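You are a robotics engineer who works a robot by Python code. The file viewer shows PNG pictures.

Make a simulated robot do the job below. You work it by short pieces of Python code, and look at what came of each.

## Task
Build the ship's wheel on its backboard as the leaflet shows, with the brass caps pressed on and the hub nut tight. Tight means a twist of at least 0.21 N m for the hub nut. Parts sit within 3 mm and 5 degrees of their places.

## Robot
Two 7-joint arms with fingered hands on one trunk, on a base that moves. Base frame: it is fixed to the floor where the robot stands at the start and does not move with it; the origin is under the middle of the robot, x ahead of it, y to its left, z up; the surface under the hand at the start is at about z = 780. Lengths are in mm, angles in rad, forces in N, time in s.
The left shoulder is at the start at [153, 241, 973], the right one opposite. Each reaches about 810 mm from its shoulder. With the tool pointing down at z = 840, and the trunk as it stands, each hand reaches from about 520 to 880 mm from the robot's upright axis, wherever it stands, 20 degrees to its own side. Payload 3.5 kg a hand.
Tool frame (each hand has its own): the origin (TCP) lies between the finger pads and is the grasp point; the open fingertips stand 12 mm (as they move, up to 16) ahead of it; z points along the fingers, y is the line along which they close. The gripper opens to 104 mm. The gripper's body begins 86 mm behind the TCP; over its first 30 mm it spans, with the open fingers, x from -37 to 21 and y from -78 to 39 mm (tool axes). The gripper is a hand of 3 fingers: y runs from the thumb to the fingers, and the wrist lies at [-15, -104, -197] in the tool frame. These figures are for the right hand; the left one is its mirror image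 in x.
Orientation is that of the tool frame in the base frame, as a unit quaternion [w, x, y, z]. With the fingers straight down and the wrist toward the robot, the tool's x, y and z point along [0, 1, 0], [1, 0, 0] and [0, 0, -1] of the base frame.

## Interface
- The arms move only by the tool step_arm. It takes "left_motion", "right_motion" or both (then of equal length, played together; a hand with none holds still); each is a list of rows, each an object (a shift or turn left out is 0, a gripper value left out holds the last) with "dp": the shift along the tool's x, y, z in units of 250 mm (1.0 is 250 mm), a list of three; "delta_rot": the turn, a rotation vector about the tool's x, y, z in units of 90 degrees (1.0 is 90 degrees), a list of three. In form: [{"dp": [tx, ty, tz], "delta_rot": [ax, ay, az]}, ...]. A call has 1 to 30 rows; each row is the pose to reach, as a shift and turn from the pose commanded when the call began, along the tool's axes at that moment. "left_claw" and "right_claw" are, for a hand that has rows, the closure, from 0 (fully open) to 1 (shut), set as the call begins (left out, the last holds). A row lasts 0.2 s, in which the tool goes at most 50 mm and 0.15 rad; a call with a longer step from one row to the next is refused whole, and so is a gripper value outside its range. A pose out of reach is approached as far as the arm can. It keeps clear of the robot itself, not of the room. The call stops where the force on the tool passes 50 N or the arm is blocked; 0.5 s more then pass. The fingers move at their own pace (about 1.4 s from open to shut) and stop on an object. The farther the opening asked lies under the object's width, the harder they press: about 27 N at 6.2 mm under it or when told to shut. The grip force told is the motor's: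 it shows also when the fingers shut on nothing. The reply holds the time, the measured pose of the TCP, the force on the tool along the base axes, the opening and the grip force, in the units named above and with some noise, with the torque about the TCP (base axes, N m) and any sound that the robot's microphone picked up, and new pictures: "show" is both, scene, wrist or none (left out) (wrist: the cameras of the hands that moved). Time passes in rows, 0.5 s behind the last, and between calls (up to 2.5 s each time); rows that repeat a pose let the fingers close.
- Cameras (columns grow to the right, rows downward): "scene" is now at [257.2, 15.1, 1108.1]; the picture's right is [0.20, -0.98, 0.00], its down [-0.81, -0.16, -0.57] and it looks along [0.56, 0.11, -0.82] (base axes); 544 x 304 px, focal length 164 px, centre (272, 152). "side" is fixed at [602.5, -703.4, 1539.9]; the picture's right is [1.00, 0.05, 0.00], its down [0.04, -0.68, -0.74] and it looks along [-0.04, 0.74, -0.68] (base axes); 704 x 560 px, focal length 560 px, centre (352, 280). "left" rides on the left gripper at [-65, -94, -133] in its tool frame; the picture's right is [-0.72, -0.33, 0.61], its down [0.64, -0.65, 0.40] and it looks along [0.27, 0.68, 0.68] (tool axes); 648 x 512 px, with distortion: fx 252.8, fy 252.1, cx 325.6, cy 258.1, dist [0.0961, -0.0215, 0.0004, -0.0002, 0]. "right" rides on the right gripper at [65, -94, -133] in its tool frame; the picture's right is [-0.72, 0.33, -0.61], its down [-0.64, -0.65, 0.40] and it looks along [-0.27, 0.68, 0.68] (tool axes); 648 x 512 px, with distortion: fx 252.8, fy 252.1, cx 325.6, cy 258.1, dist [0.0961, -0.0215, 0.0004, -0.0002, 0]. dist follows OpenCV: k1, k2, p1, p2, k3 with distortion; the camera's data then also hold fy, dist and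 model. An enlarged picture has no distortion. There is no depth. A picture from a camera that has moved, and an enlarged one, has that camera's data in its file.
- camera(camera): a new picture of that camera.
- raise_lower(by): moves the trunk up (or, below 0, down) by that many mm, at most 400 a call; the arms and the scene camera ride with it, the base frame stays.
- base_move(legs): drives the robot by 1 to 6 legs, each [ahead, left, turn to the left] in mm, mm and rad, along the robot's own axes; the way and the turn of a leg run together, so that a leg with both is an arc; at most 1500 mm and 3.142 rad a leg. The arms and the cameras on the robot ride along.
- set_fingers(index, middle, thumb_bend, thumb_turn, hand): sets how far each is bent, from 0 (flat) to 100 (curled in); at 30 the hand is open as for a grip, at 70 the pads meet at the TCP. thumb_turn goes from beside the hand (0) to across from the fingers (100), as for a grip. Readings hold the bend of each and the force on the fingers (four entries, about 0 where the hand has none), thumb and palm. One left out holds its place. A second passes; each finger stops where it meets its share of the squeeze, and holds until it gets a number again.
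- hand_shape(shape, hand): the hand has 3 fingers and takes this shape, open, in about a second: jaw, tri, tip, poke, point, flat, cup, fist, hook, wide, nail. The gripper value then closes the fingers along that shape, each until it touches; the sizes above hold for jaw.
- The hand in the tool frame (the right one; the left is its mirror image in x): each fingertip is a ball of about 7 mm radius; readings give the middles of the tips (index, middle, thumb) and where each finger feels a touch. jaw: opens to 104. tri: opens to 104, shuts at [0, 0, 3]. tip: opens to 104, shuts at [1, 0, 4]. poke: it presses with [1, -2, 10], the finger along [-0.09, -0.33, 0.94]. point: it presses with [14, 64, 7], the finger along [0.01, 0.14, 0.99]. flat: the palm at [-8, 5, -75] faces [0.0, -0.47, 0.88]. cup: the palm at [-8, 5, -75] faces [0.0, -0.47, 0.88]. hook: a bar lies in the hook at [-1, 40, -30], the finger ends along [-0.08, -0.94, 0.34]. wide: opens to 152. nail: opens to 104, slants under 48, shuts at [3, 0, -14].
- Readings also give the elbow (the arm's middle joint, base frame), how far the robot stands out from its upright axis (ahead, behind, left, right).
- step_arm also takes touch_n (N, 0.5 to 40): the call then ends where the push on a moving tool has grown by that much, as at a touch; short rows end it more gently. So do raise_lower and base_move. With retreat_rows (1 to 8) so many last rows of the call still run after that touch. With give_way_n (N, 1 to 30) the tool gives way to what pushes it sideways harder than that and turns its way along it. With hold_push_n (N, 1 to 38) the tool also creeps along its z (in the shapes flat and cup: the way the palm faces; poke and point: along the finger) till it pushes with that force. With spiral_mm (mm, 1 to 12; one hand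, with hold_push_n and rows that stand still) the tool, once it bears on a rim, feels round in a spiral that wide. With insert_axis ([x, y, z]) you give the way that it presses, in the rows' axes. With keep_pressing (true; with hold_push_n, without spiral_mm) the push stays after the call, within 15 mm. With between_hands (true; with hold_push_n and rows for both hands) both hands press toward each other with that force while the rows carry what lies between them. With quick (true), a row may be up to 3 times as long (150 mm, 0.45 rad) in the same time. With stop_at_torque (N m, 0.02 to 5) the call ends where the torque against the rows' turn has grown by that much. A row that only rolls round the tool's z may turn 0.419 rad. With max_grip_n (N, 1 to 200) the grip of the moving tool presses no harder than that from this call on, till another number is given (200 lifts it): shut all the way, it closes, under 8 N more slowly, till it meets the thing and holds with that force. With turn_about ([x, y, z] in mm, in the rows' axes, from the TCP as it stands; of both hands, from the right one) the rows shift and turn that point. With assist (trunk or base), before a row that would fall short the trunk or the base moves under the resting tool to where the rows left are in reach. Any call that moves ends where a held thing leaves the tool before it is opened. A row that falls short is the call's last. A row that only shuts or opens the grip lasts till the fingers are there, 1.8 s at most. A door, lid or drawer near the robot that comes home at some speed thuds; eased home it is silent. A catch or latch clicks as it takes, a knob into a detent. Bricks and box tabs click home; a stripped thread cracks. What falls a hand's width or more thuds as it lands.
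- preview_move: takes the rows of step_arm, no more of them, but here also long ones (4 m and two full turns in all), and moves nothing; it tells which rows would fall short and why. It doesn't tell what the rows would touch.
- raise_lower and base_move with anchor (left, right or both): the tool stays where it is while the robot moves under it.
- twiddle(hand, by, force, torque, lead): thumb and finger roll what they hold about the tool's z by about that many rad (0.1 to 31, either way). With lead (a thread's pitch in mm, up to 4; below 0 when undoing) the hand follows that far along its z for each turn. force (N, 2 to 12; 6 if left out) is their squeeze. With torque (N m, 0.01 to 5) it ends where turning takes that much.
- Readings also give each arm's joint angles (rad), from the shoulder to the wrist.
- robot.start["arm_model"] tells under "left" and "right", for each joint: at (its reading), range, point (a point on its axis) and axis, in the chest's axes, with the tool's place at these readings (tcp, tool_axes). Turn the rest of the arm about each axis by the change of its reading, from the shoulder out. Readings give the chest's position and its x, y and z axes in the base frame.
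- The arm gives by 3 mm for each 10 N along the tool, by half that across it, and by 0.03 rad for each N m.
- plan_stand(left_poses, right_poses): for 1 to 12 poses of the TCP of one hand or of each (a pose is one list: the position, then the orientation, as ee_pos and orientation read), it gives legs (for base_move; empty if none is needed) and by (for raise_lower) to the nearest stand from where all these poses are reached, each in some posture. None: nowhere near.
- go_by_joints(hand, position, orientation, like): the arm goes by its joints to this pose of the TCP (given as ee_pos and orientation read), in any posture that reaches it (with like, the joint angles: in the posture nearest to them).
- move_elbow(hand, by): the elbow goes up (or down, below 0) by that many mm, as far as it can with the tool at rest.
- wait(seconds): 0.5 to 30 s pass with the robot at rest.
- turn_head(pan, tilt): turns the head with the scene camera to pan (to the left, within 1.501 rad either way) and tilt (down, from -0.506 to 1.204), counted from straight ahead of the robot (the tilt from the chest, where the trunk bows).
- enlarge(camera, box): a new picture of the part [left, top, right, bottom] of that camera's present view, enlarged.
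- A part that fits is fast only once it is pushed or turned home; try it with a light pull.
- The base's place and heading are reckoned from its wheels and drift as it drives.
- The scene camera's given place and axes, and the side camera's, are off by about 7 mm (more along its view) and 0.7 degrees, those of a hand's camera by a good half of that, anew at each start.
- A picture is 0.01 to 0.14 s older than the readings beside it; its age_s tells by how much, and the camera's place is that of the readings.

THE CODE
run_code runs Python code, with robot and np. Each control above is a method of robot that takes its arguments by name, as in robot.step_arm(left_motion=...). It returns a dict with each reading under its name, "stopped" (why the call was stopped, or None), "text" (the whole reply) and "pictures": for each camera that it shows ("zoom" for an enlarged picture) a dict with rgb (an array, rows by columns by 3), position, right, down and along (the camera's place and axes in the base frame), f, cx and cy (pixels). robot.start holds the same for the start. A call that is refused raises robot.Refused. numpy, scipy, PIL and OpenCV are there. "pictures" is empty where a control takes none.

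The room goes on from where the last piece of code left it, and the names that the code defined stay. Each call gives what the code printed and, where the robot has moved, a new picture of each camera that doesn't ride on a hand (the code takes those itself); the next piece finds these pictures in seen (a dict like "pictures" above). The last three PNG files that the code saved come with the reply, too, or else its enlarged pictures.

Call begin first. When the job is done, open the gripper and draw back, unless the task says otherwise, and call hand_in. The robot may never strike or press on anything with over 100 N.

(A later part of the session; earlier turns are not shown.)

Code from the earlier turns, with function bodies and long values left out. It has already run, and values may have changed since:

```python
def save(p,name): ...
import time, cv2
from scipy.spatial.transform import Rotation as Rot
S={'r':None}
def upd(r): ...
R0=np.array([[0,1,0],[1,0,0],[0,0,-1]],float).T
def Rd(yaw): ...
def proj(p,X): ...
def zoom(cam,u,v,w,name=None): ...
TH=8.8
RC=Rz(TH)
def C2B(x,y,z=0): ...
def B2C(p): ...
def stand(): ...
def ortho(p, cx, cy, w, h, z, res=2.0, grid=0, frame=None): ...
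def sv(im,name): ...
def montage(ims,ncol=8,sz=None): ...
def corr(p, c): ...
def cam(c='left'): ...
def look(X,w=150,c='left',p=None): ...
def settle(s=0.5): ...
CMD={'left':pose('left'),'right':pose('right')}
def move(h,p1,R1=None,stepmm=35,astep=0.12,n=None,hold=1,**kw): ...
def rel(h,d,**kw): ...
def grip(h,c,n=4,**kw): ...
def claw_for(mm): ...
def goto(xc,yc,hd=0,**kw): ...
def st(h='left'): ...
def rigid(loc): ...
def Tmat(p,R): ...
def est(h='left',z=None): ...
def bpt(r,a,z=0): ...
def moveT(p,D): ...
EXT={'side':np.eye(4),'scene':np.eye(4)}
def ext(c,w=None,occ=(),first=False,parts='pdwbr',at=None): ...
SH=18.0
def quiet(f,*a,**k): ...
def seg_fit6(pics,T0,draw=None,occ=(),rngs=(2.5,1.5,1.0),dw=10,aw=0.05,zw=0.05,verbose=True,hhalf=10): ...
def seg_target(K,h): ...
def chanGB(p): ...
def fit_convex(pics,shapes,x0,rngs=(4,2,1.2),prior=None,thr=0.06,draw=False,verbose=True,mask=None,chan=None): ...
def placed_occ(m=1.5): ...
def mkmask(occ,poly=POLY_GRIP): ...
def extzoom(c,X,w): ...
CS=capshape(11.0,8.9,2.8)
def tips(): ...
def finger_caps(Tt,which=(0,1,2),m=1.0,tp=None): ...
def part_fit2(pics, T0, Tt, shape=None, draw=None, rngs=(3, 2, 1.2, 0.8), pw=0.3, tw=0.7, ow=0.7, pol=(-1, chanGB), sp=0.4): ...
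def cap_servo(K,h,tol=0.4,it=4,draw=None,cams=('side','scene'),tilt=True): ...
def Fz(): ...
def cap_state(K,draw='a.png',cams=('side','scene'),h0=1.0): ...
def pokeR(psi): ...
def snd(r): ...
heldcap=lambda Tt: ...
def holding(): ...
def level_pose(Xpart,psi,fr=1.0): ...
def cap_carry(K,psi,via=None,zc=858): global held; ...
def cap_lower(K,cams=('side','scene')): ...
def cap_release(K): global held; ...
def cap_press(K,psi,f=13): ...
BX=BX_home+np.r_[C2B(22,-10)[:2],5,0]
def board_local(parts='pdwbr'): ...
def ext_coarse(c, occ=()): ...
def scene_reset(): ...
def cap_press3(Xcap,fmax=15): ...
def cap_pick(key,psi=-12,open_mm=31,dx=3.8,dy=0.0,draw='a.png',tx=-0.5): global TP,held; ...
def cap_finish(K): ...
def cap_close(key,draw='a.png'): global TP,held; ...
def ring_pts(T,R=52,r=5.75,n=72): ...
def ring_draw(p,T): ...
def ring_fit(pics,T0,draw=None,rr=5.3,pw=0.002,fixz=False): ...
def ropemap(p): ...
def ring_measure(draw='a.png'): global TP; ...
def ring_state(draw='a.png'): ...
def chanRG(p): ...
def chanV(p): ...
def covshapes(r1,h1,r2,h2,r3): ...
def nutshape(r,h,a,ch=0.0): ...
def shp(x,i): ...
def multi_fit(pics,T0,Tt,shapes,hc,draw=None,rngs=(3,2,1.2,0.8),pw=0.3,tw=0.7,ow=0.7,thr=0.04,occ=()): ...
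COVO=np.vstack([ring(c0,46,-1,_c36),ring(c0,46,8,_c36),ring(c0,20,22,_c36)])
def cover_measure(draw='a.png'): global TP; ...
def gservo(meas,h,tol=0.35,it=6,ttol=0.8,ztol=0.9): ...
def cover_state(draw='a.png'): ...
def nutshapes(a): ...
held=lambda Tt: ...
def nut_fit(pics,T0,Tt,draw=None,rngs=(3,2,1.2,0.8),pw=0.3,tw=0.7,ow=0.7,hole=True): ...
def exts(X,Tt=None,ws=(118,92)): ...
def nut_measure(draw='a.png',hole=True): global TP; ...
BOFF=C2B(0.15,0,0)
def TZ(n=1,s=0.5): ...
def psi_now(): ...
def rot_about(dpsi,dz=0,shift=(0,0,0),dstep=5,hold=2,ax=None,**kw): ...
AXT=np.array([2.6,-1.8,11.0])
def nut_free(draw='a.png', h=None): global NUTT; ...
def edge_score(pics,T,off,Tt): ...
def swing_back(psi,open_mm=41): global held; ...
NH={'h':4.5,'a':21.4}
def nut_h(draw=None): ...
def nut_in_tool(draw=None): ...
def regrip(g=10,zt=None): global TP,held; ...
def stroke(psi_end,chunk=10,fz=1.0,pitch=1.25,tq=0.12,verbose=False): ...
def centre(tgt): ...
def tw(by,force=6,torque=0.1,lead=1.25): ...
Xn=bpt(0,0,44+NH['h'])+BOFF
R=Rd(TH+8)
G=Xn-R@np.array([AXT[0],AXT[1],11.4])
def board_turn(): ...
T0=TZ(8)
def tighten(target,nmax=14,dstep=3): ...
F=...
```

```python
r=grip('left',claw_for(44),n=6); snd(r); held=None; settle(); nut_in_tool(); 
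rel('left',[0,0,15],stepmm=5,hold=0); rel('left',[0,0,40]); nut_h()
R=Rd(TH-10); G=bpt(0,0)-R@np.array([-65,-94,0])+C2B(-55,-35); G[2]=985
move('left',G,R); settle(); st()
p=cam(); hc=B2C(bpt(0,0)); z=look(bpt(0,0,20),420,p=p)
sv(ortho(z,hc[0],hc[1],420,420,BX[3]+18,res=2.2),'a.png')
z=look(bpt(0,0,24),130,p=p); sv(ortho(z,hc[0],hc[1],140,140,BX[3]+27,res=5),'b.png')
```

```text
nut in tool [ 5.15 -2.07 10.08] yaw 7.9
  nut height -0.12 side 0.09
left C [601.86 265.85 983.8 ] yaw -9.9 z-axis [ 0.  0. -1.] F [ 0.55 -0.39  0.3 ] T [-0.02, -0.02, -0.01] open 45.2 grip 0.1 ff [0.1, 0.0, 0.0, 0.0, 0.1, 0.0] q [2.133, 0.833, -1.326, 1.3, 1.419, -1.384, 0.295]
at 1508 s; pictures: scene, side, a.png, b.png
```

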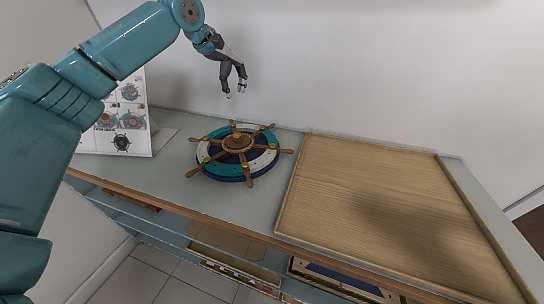

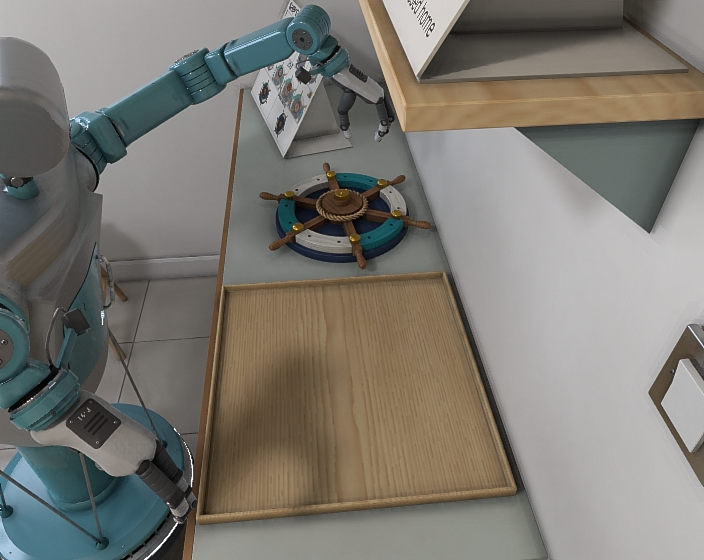

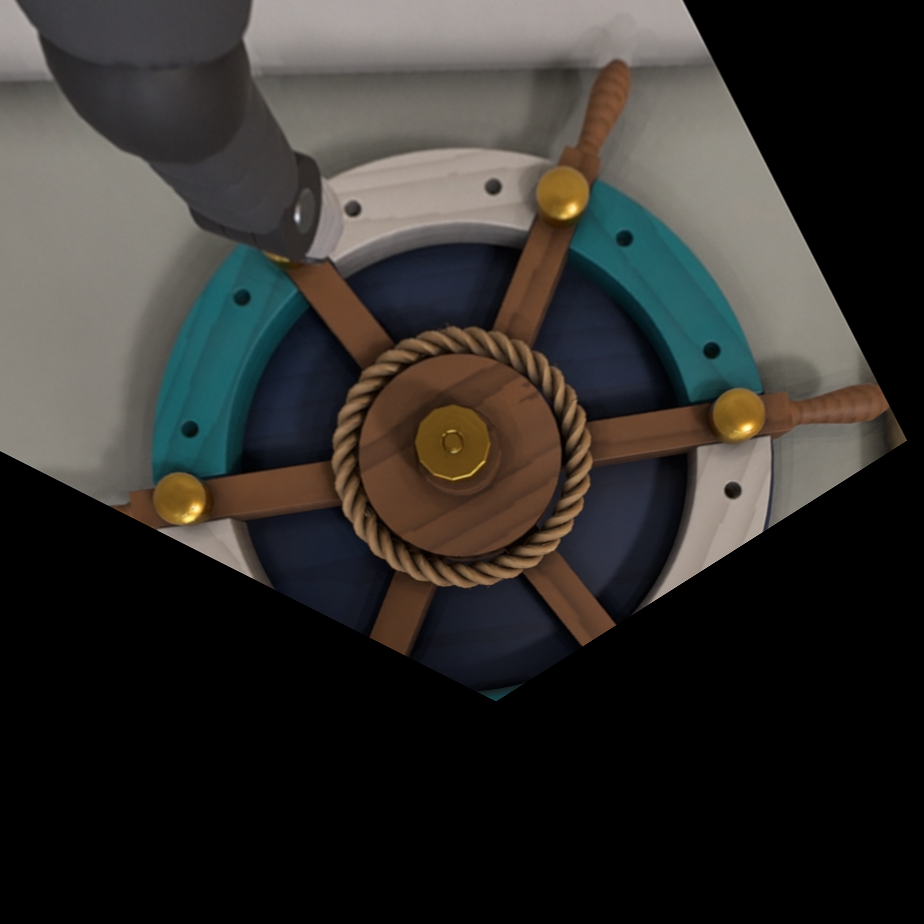

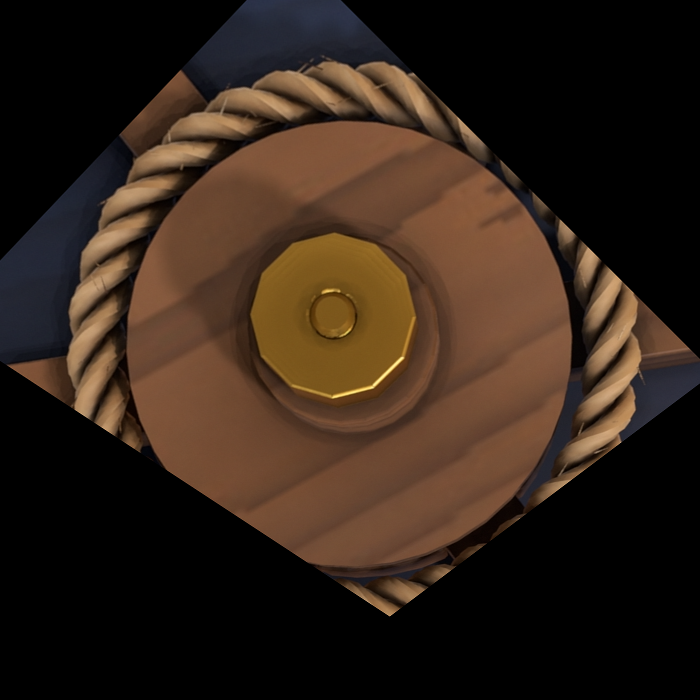

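```python
o,th=stand(); move('left',C2B(470,380,1000),Rd(TH+5)); move('left',C2B(370,400,990),Rd(TH+15)); grip('left',0.0,n=7); settle(); st()
for c in ('side','scene'): ext(c,occ=[COVO+bpt(0,0,23.2)],parts='pr')
Tt=Tmat(*est()); ims=[]
for K in range(0,360,60):
    X=bpt(125,BX[2]+K,SH); es=[extzoom('side',X+[0,0,6],60),extzoom('scene',X+[0,0,6],46)]
    T=part_fit2(es,Tmat(X,np.eye(3)),Tt,rngs=(3,2,1.2,0.8),tw=0.3,pw=0.1)
    print('cap',K,B2C(T[:3,3]-X),np.degrees(B2C(T[:3,2])[:2])); ims.append(cv2.resize(es[0]['rgb'],(432,344)))
sv(montage(ims,3),'b.png')
for K in range(30,360,60):
    T0=seg_target(K,0); es=[extzoom('side',T0[:3,3],118),extzoom('scene',T0[:3,3],92)]
    try:
        Ts=quiet(seg_fit6,es,T0,None,verbose=False,aw=0.15); L=np.linalg.inv(T0)@Ts; print('seg',K,L[:3,3],np.degrees(Rot.from_matrix(L[:3,:3]).as_rotvec()))
    except Exception as ex: print('seg',K,'fit failed',ex)
X=bpt(0,0,SH+5.5); T=ring_fit([extzoom('side',X,118),extzoom('scene',X,92)],Tmat(X,np.eye(3)))
sv(np.hstack([cv2.resize(extzoom('side',bpt(0,0,15),190)['rgb'],(704,560)),cv2.resize(extzoom('scene',bpt(0,0,10),150)['rgb'],(1002,560))]),'a.png')
```

```text
left C [370.02 399.8  990.3 ] yaw 14.9 z-axis [ 0.  0. -1.] F [-0.74 -0.19 -0.7 ] T [-0.02, 0.02, 0.01] open 103.7 grip 0.0 ff [0.0, 0.0, 0.0, 0.0, 0.1, 0.0] q [2.175, 1.593, -1.15, 2.073, 1.468, -1.688, 0.675]
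fit n 544 median |e| 0.20 inl 0.91
  side corr [-0.04 -0.06  0.05] 0.01 [-0.01 -0.02]
fit n 370 median |e| 0.02 inl 0.71
  scene corr [-0.12 -0.37  0.16] 0.15 [-0.02  0.05]
cap 0 [-0.32 -0.29  0.5 ] [-0.35 -0.62]
cap 60 [ 0.13 -0.21  0.36] [-0.36 -0.78]
cap 120 [0.32 0.13 0.4 ] [-0.01 -0.66]
cap 180 [0.17 0.19 0.69] [ 0.37 -0.78]
cap 240 [0.07 0.22 0.65] [-0.14 -0.16]
cap 300 [-0.34  0.01  0.66] [-0.16 -0.92]
seg 30 [-0.58 -0.65  0.09] [ 0.16  1.37 -0.09]
seg 90 [ 0.56 -0.56  0.06] [0.24 0.65 0.05]
seg 150 [-0.61  0.17  0.4 ] [ 0.13 -0.6   0.27]
seg 210 [-0.87  0.6   0.51] [-0.01 -0.76  0.05]
seg 270 [0.12 0.42 0.57] [-0.25 -0.62 -0.57]
seg 330 [-0.02 -0.83  0.4 ] [-0.23  0.18  0.22]
  ring off seat [-0.66 -0.89  0.95] tilt [0.02 0.19] score -3.05
at 1514 s; pictures: scene, side, b.png, a.png
```

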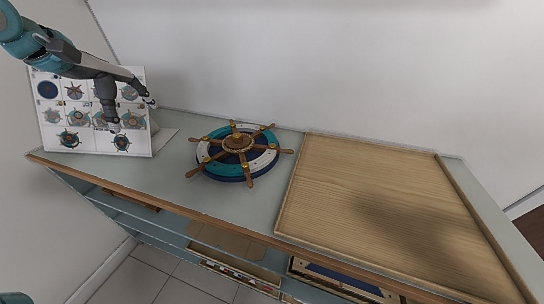

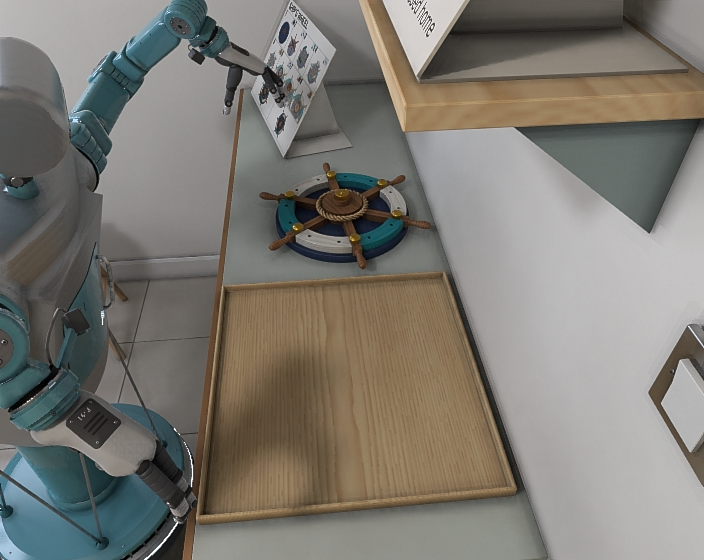

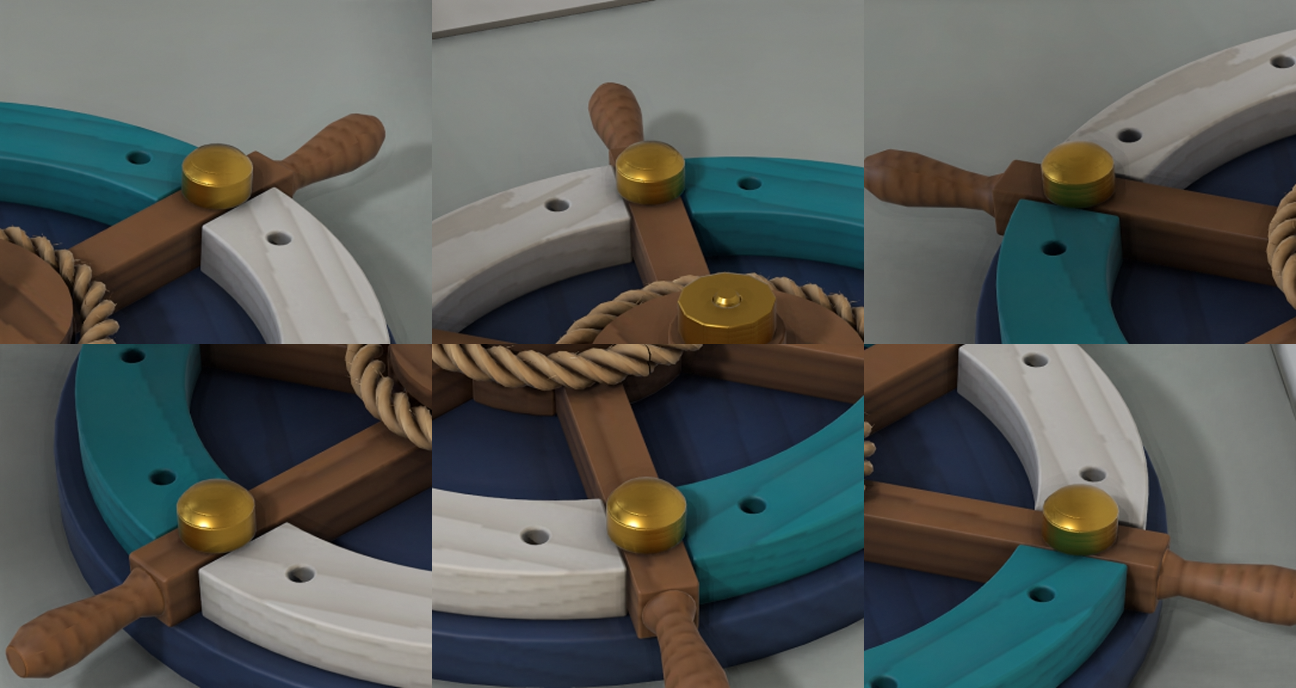

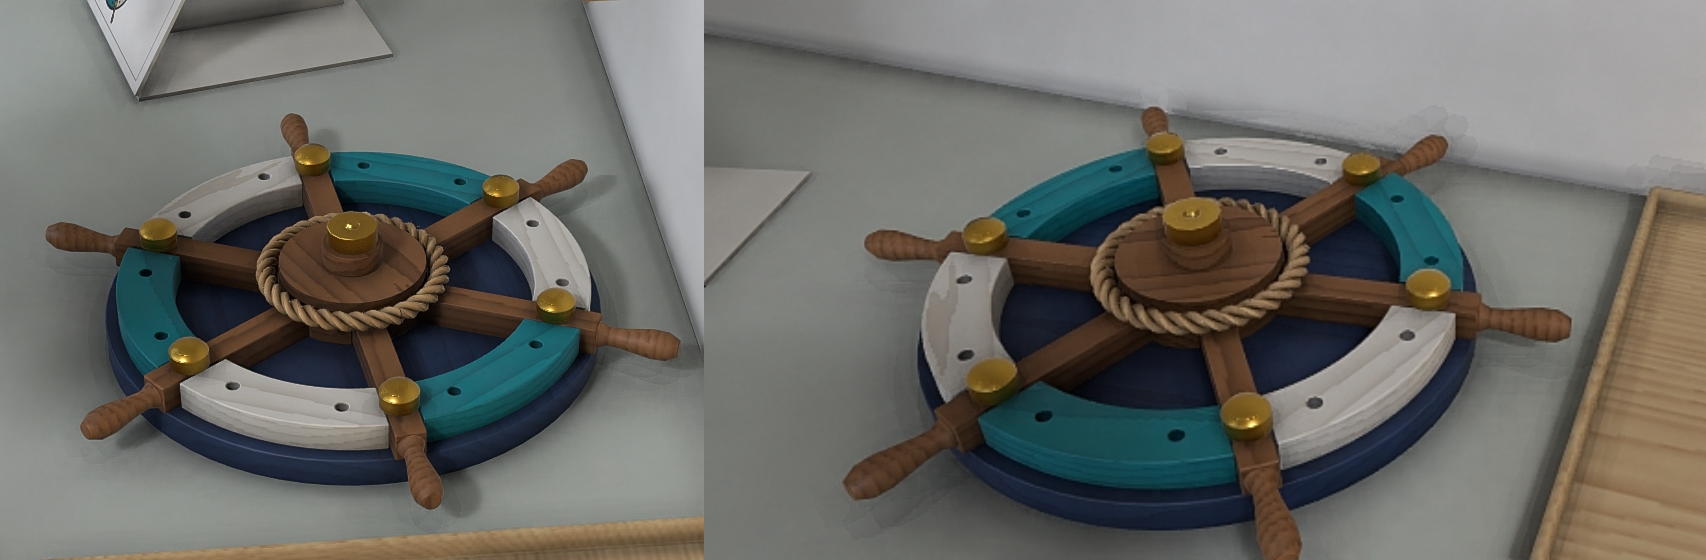

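```python
grip('left',1.0,n=9,max_grip_n=14)
move('left',C2B(500,300,950),Rd(TH)); X=bpt(125,BX[2]+300,SH); R=Rd(TH-10)
G=X-R@np.array([1.6,0,0]); G[2]=900; move('left',G,R); G[2]=866; move('left',G,R,stepmm=12,hold=2); settle()
z=look(X+[0,0,6],110)
x,ims=fit_convex([z],lambda x,i:[(CS+x,(-1,chanGB),0.6)],X+[0,0,0.5],rngs=(4,2.5,1.5,1),mask=mkmask(finger_caps(z['tool']),None),draw=True,prior=lambda y:np.r_[(y[2]-X[2]-0.5)*30]); print(B2C(x-X))
b0=board_turn(); cap_press3(x,fmax=12); print(b0,board_turn())
p=CMD['left'][0]; move('left',[p[0],p[1],930]); move('left',C2B(500,260,960),Rd(TH)); move('left',C2B(380,250,990),Rd(TH+10)); grip('left',0.0,n=8); st()
lf=zoom('scene',92,110,150)
r=robot.turn_head(pan=0.1,tilt=-0.5); upd(r); save(r['pictures']['scene'],'b.png'); save(lf,'a.png')
```

```text
fit n 116 median |e| 0.13 inl 0.95
[-0.51  0.38  0.5 ]
 xy err [-0.45  0.08  0.  ]
STOPPED: stopped in row 7 (left hand): the force on the tool changed by as much as was asked; the commanded pose now lies on the row's line, as far along as the tool got
left C [669.23 206.25 839.1 ] yaw -10.1 z-axis [ 0.   -0.01 -1.  ] F [0.94 0.16 1.1 ] T [-0.03, 0.0, 0.04] open 0.0 grip 14.0 ff [0.0, 0.0, 0.1, 0.0, 0.0, 0.1] q [1.822, 0.613, -1.279, 1.108, 1.21, -1.131, 0.318]
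  tips [[-6.6, 1.7, 4.1], [10.8, 1.2, 3.1], [1.4, -4.4, 2.4]] touch None
  F [ 0.51 -0.06  1.88] False [0.1, 0.1, 0.1, 0.0, 0.0, 0.0]
  F [0.4  0.47 3.24] False [0.0, 0.0, 0.0, 0.0, 0.0, 0.1]
  F [0.99 0.05 4.52] False [0.0, 0.0, 0.0, 0.0, 0.0, 0.0]
  F [0.68 0.17 5.19] False [0.0, 0.0, 0.1, 0.0, 0.1, 0.1]
  F [0.55 0.67 6.81] False [0.0, 0.0, 0.0, 0.0, 0.1, 0.0]
  F [0.5  0.58 8.11] False [0.1, 0.1, 0.1, 0.1, 0.1, 0.1]
  F [-0.03  1.04  9.55] False [0.0, 0.0, 0.1, 0.0, 0.1, 0.0]
  F [ 0.36  0.14 10.56] False [0.0, 0.0, 0.0, 0.0, 0.0, 0.0]
  F [ 0.78 -0.2  10.47] False [0.1, 0.0, 0.0, 0.0, 0.0, 0.0]
  F [ 0.33  0.16 11.88] False [17.7, 0.0, 0.0, 0.0, 0.0, 0.0]
  F [-0.57  1.41 13.96] False [0.1, 0.0, 0.0, 0.0, 0.0, 0.0]
  tips [[-7.5, 0.6, 2.8], [10.8, 1.2, 3.1], [1.4, -4.4, 2.4]] touch None
snap False
[ 0.02 -0.02 -0.03] [ 0.02 -0.04 -0.04]
left C [378.77 250.4  988.9 ] yaw 10.2 z-axis [ 0.  0. -1.] F [-0.29 -0.56 -0.1 ] T [-0.02, 0.0, 0.01] open 103.0 grip 0.0 ff [0.0, 0.0, 0.0, 0.0, 0.0, 0.0] q [2.126, 1.223, -1.051, 2.283, 1.484, -1.845, 1.145]
at 1547 s; pictures: scene, side, b.png, a.png
```

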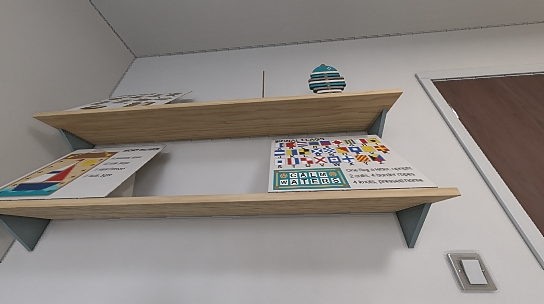

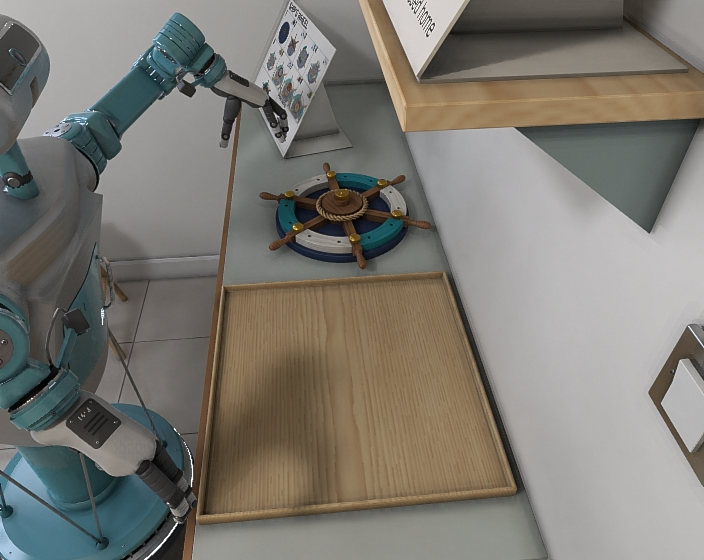

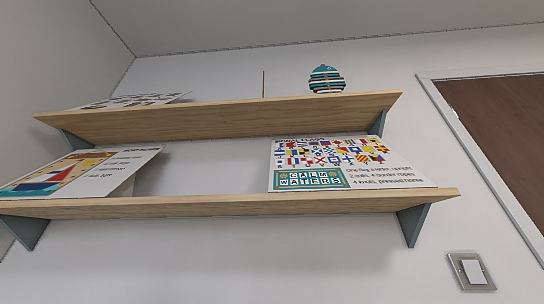

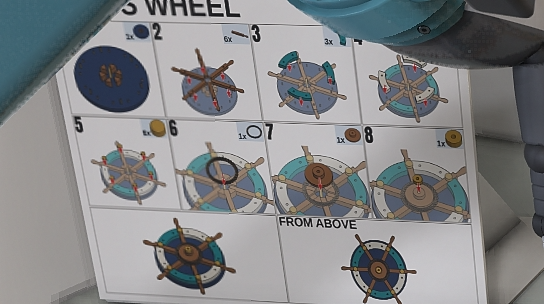

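```python
upd(robot.turn_head(pan=0.35,tilt=0.7)); goto(-190,-60); settle(2); st()
print(board_turn())
save(extzoom('side',bpt(0,0,15),200),'a.png')
```

```text
stand C [-181.67  -62.95] 0.08
left C [282.31 238.52 989.1 ] yaw 10.2 z-axis [ 0.  0. -1.] F [ 0.42 -0.57  0.1 ] T [-0.05, -0.01, 0.01] open 103.0 grip 0.0 ff [0.1, 0.0, 0.0, 0.0, 0.1, 0.1] q [2.126, 1.223, -1.051, 2.283, 1.484, -1.845, 1.145]
[ 0.02  0.01 -0.  ]
at 1552 s; pictures: scene, side, a.png
```

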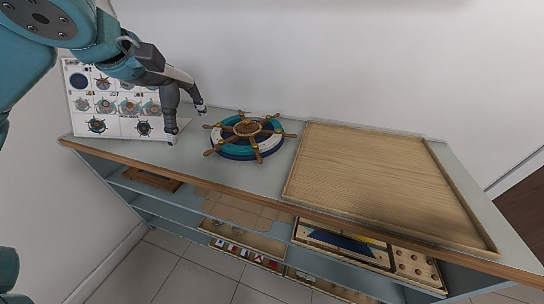

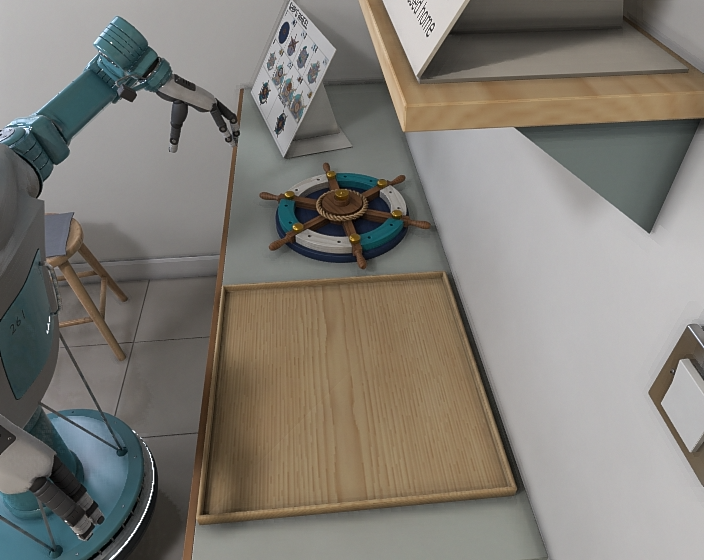

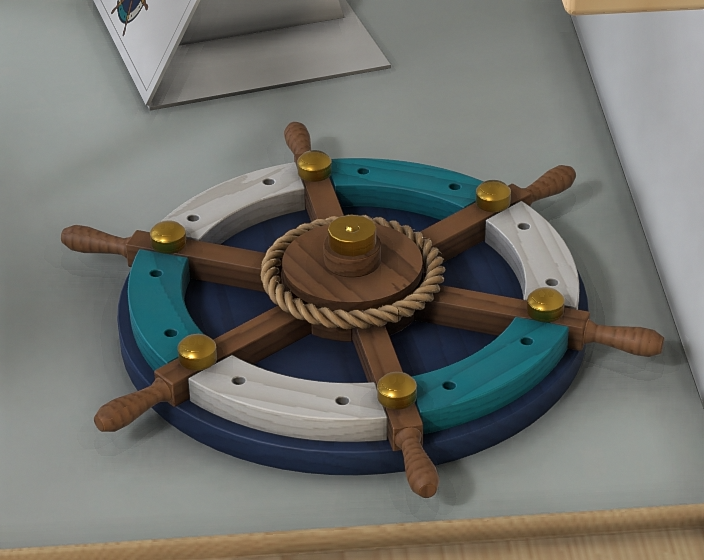

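Request:
hand_in()

```text
Handed in.
```

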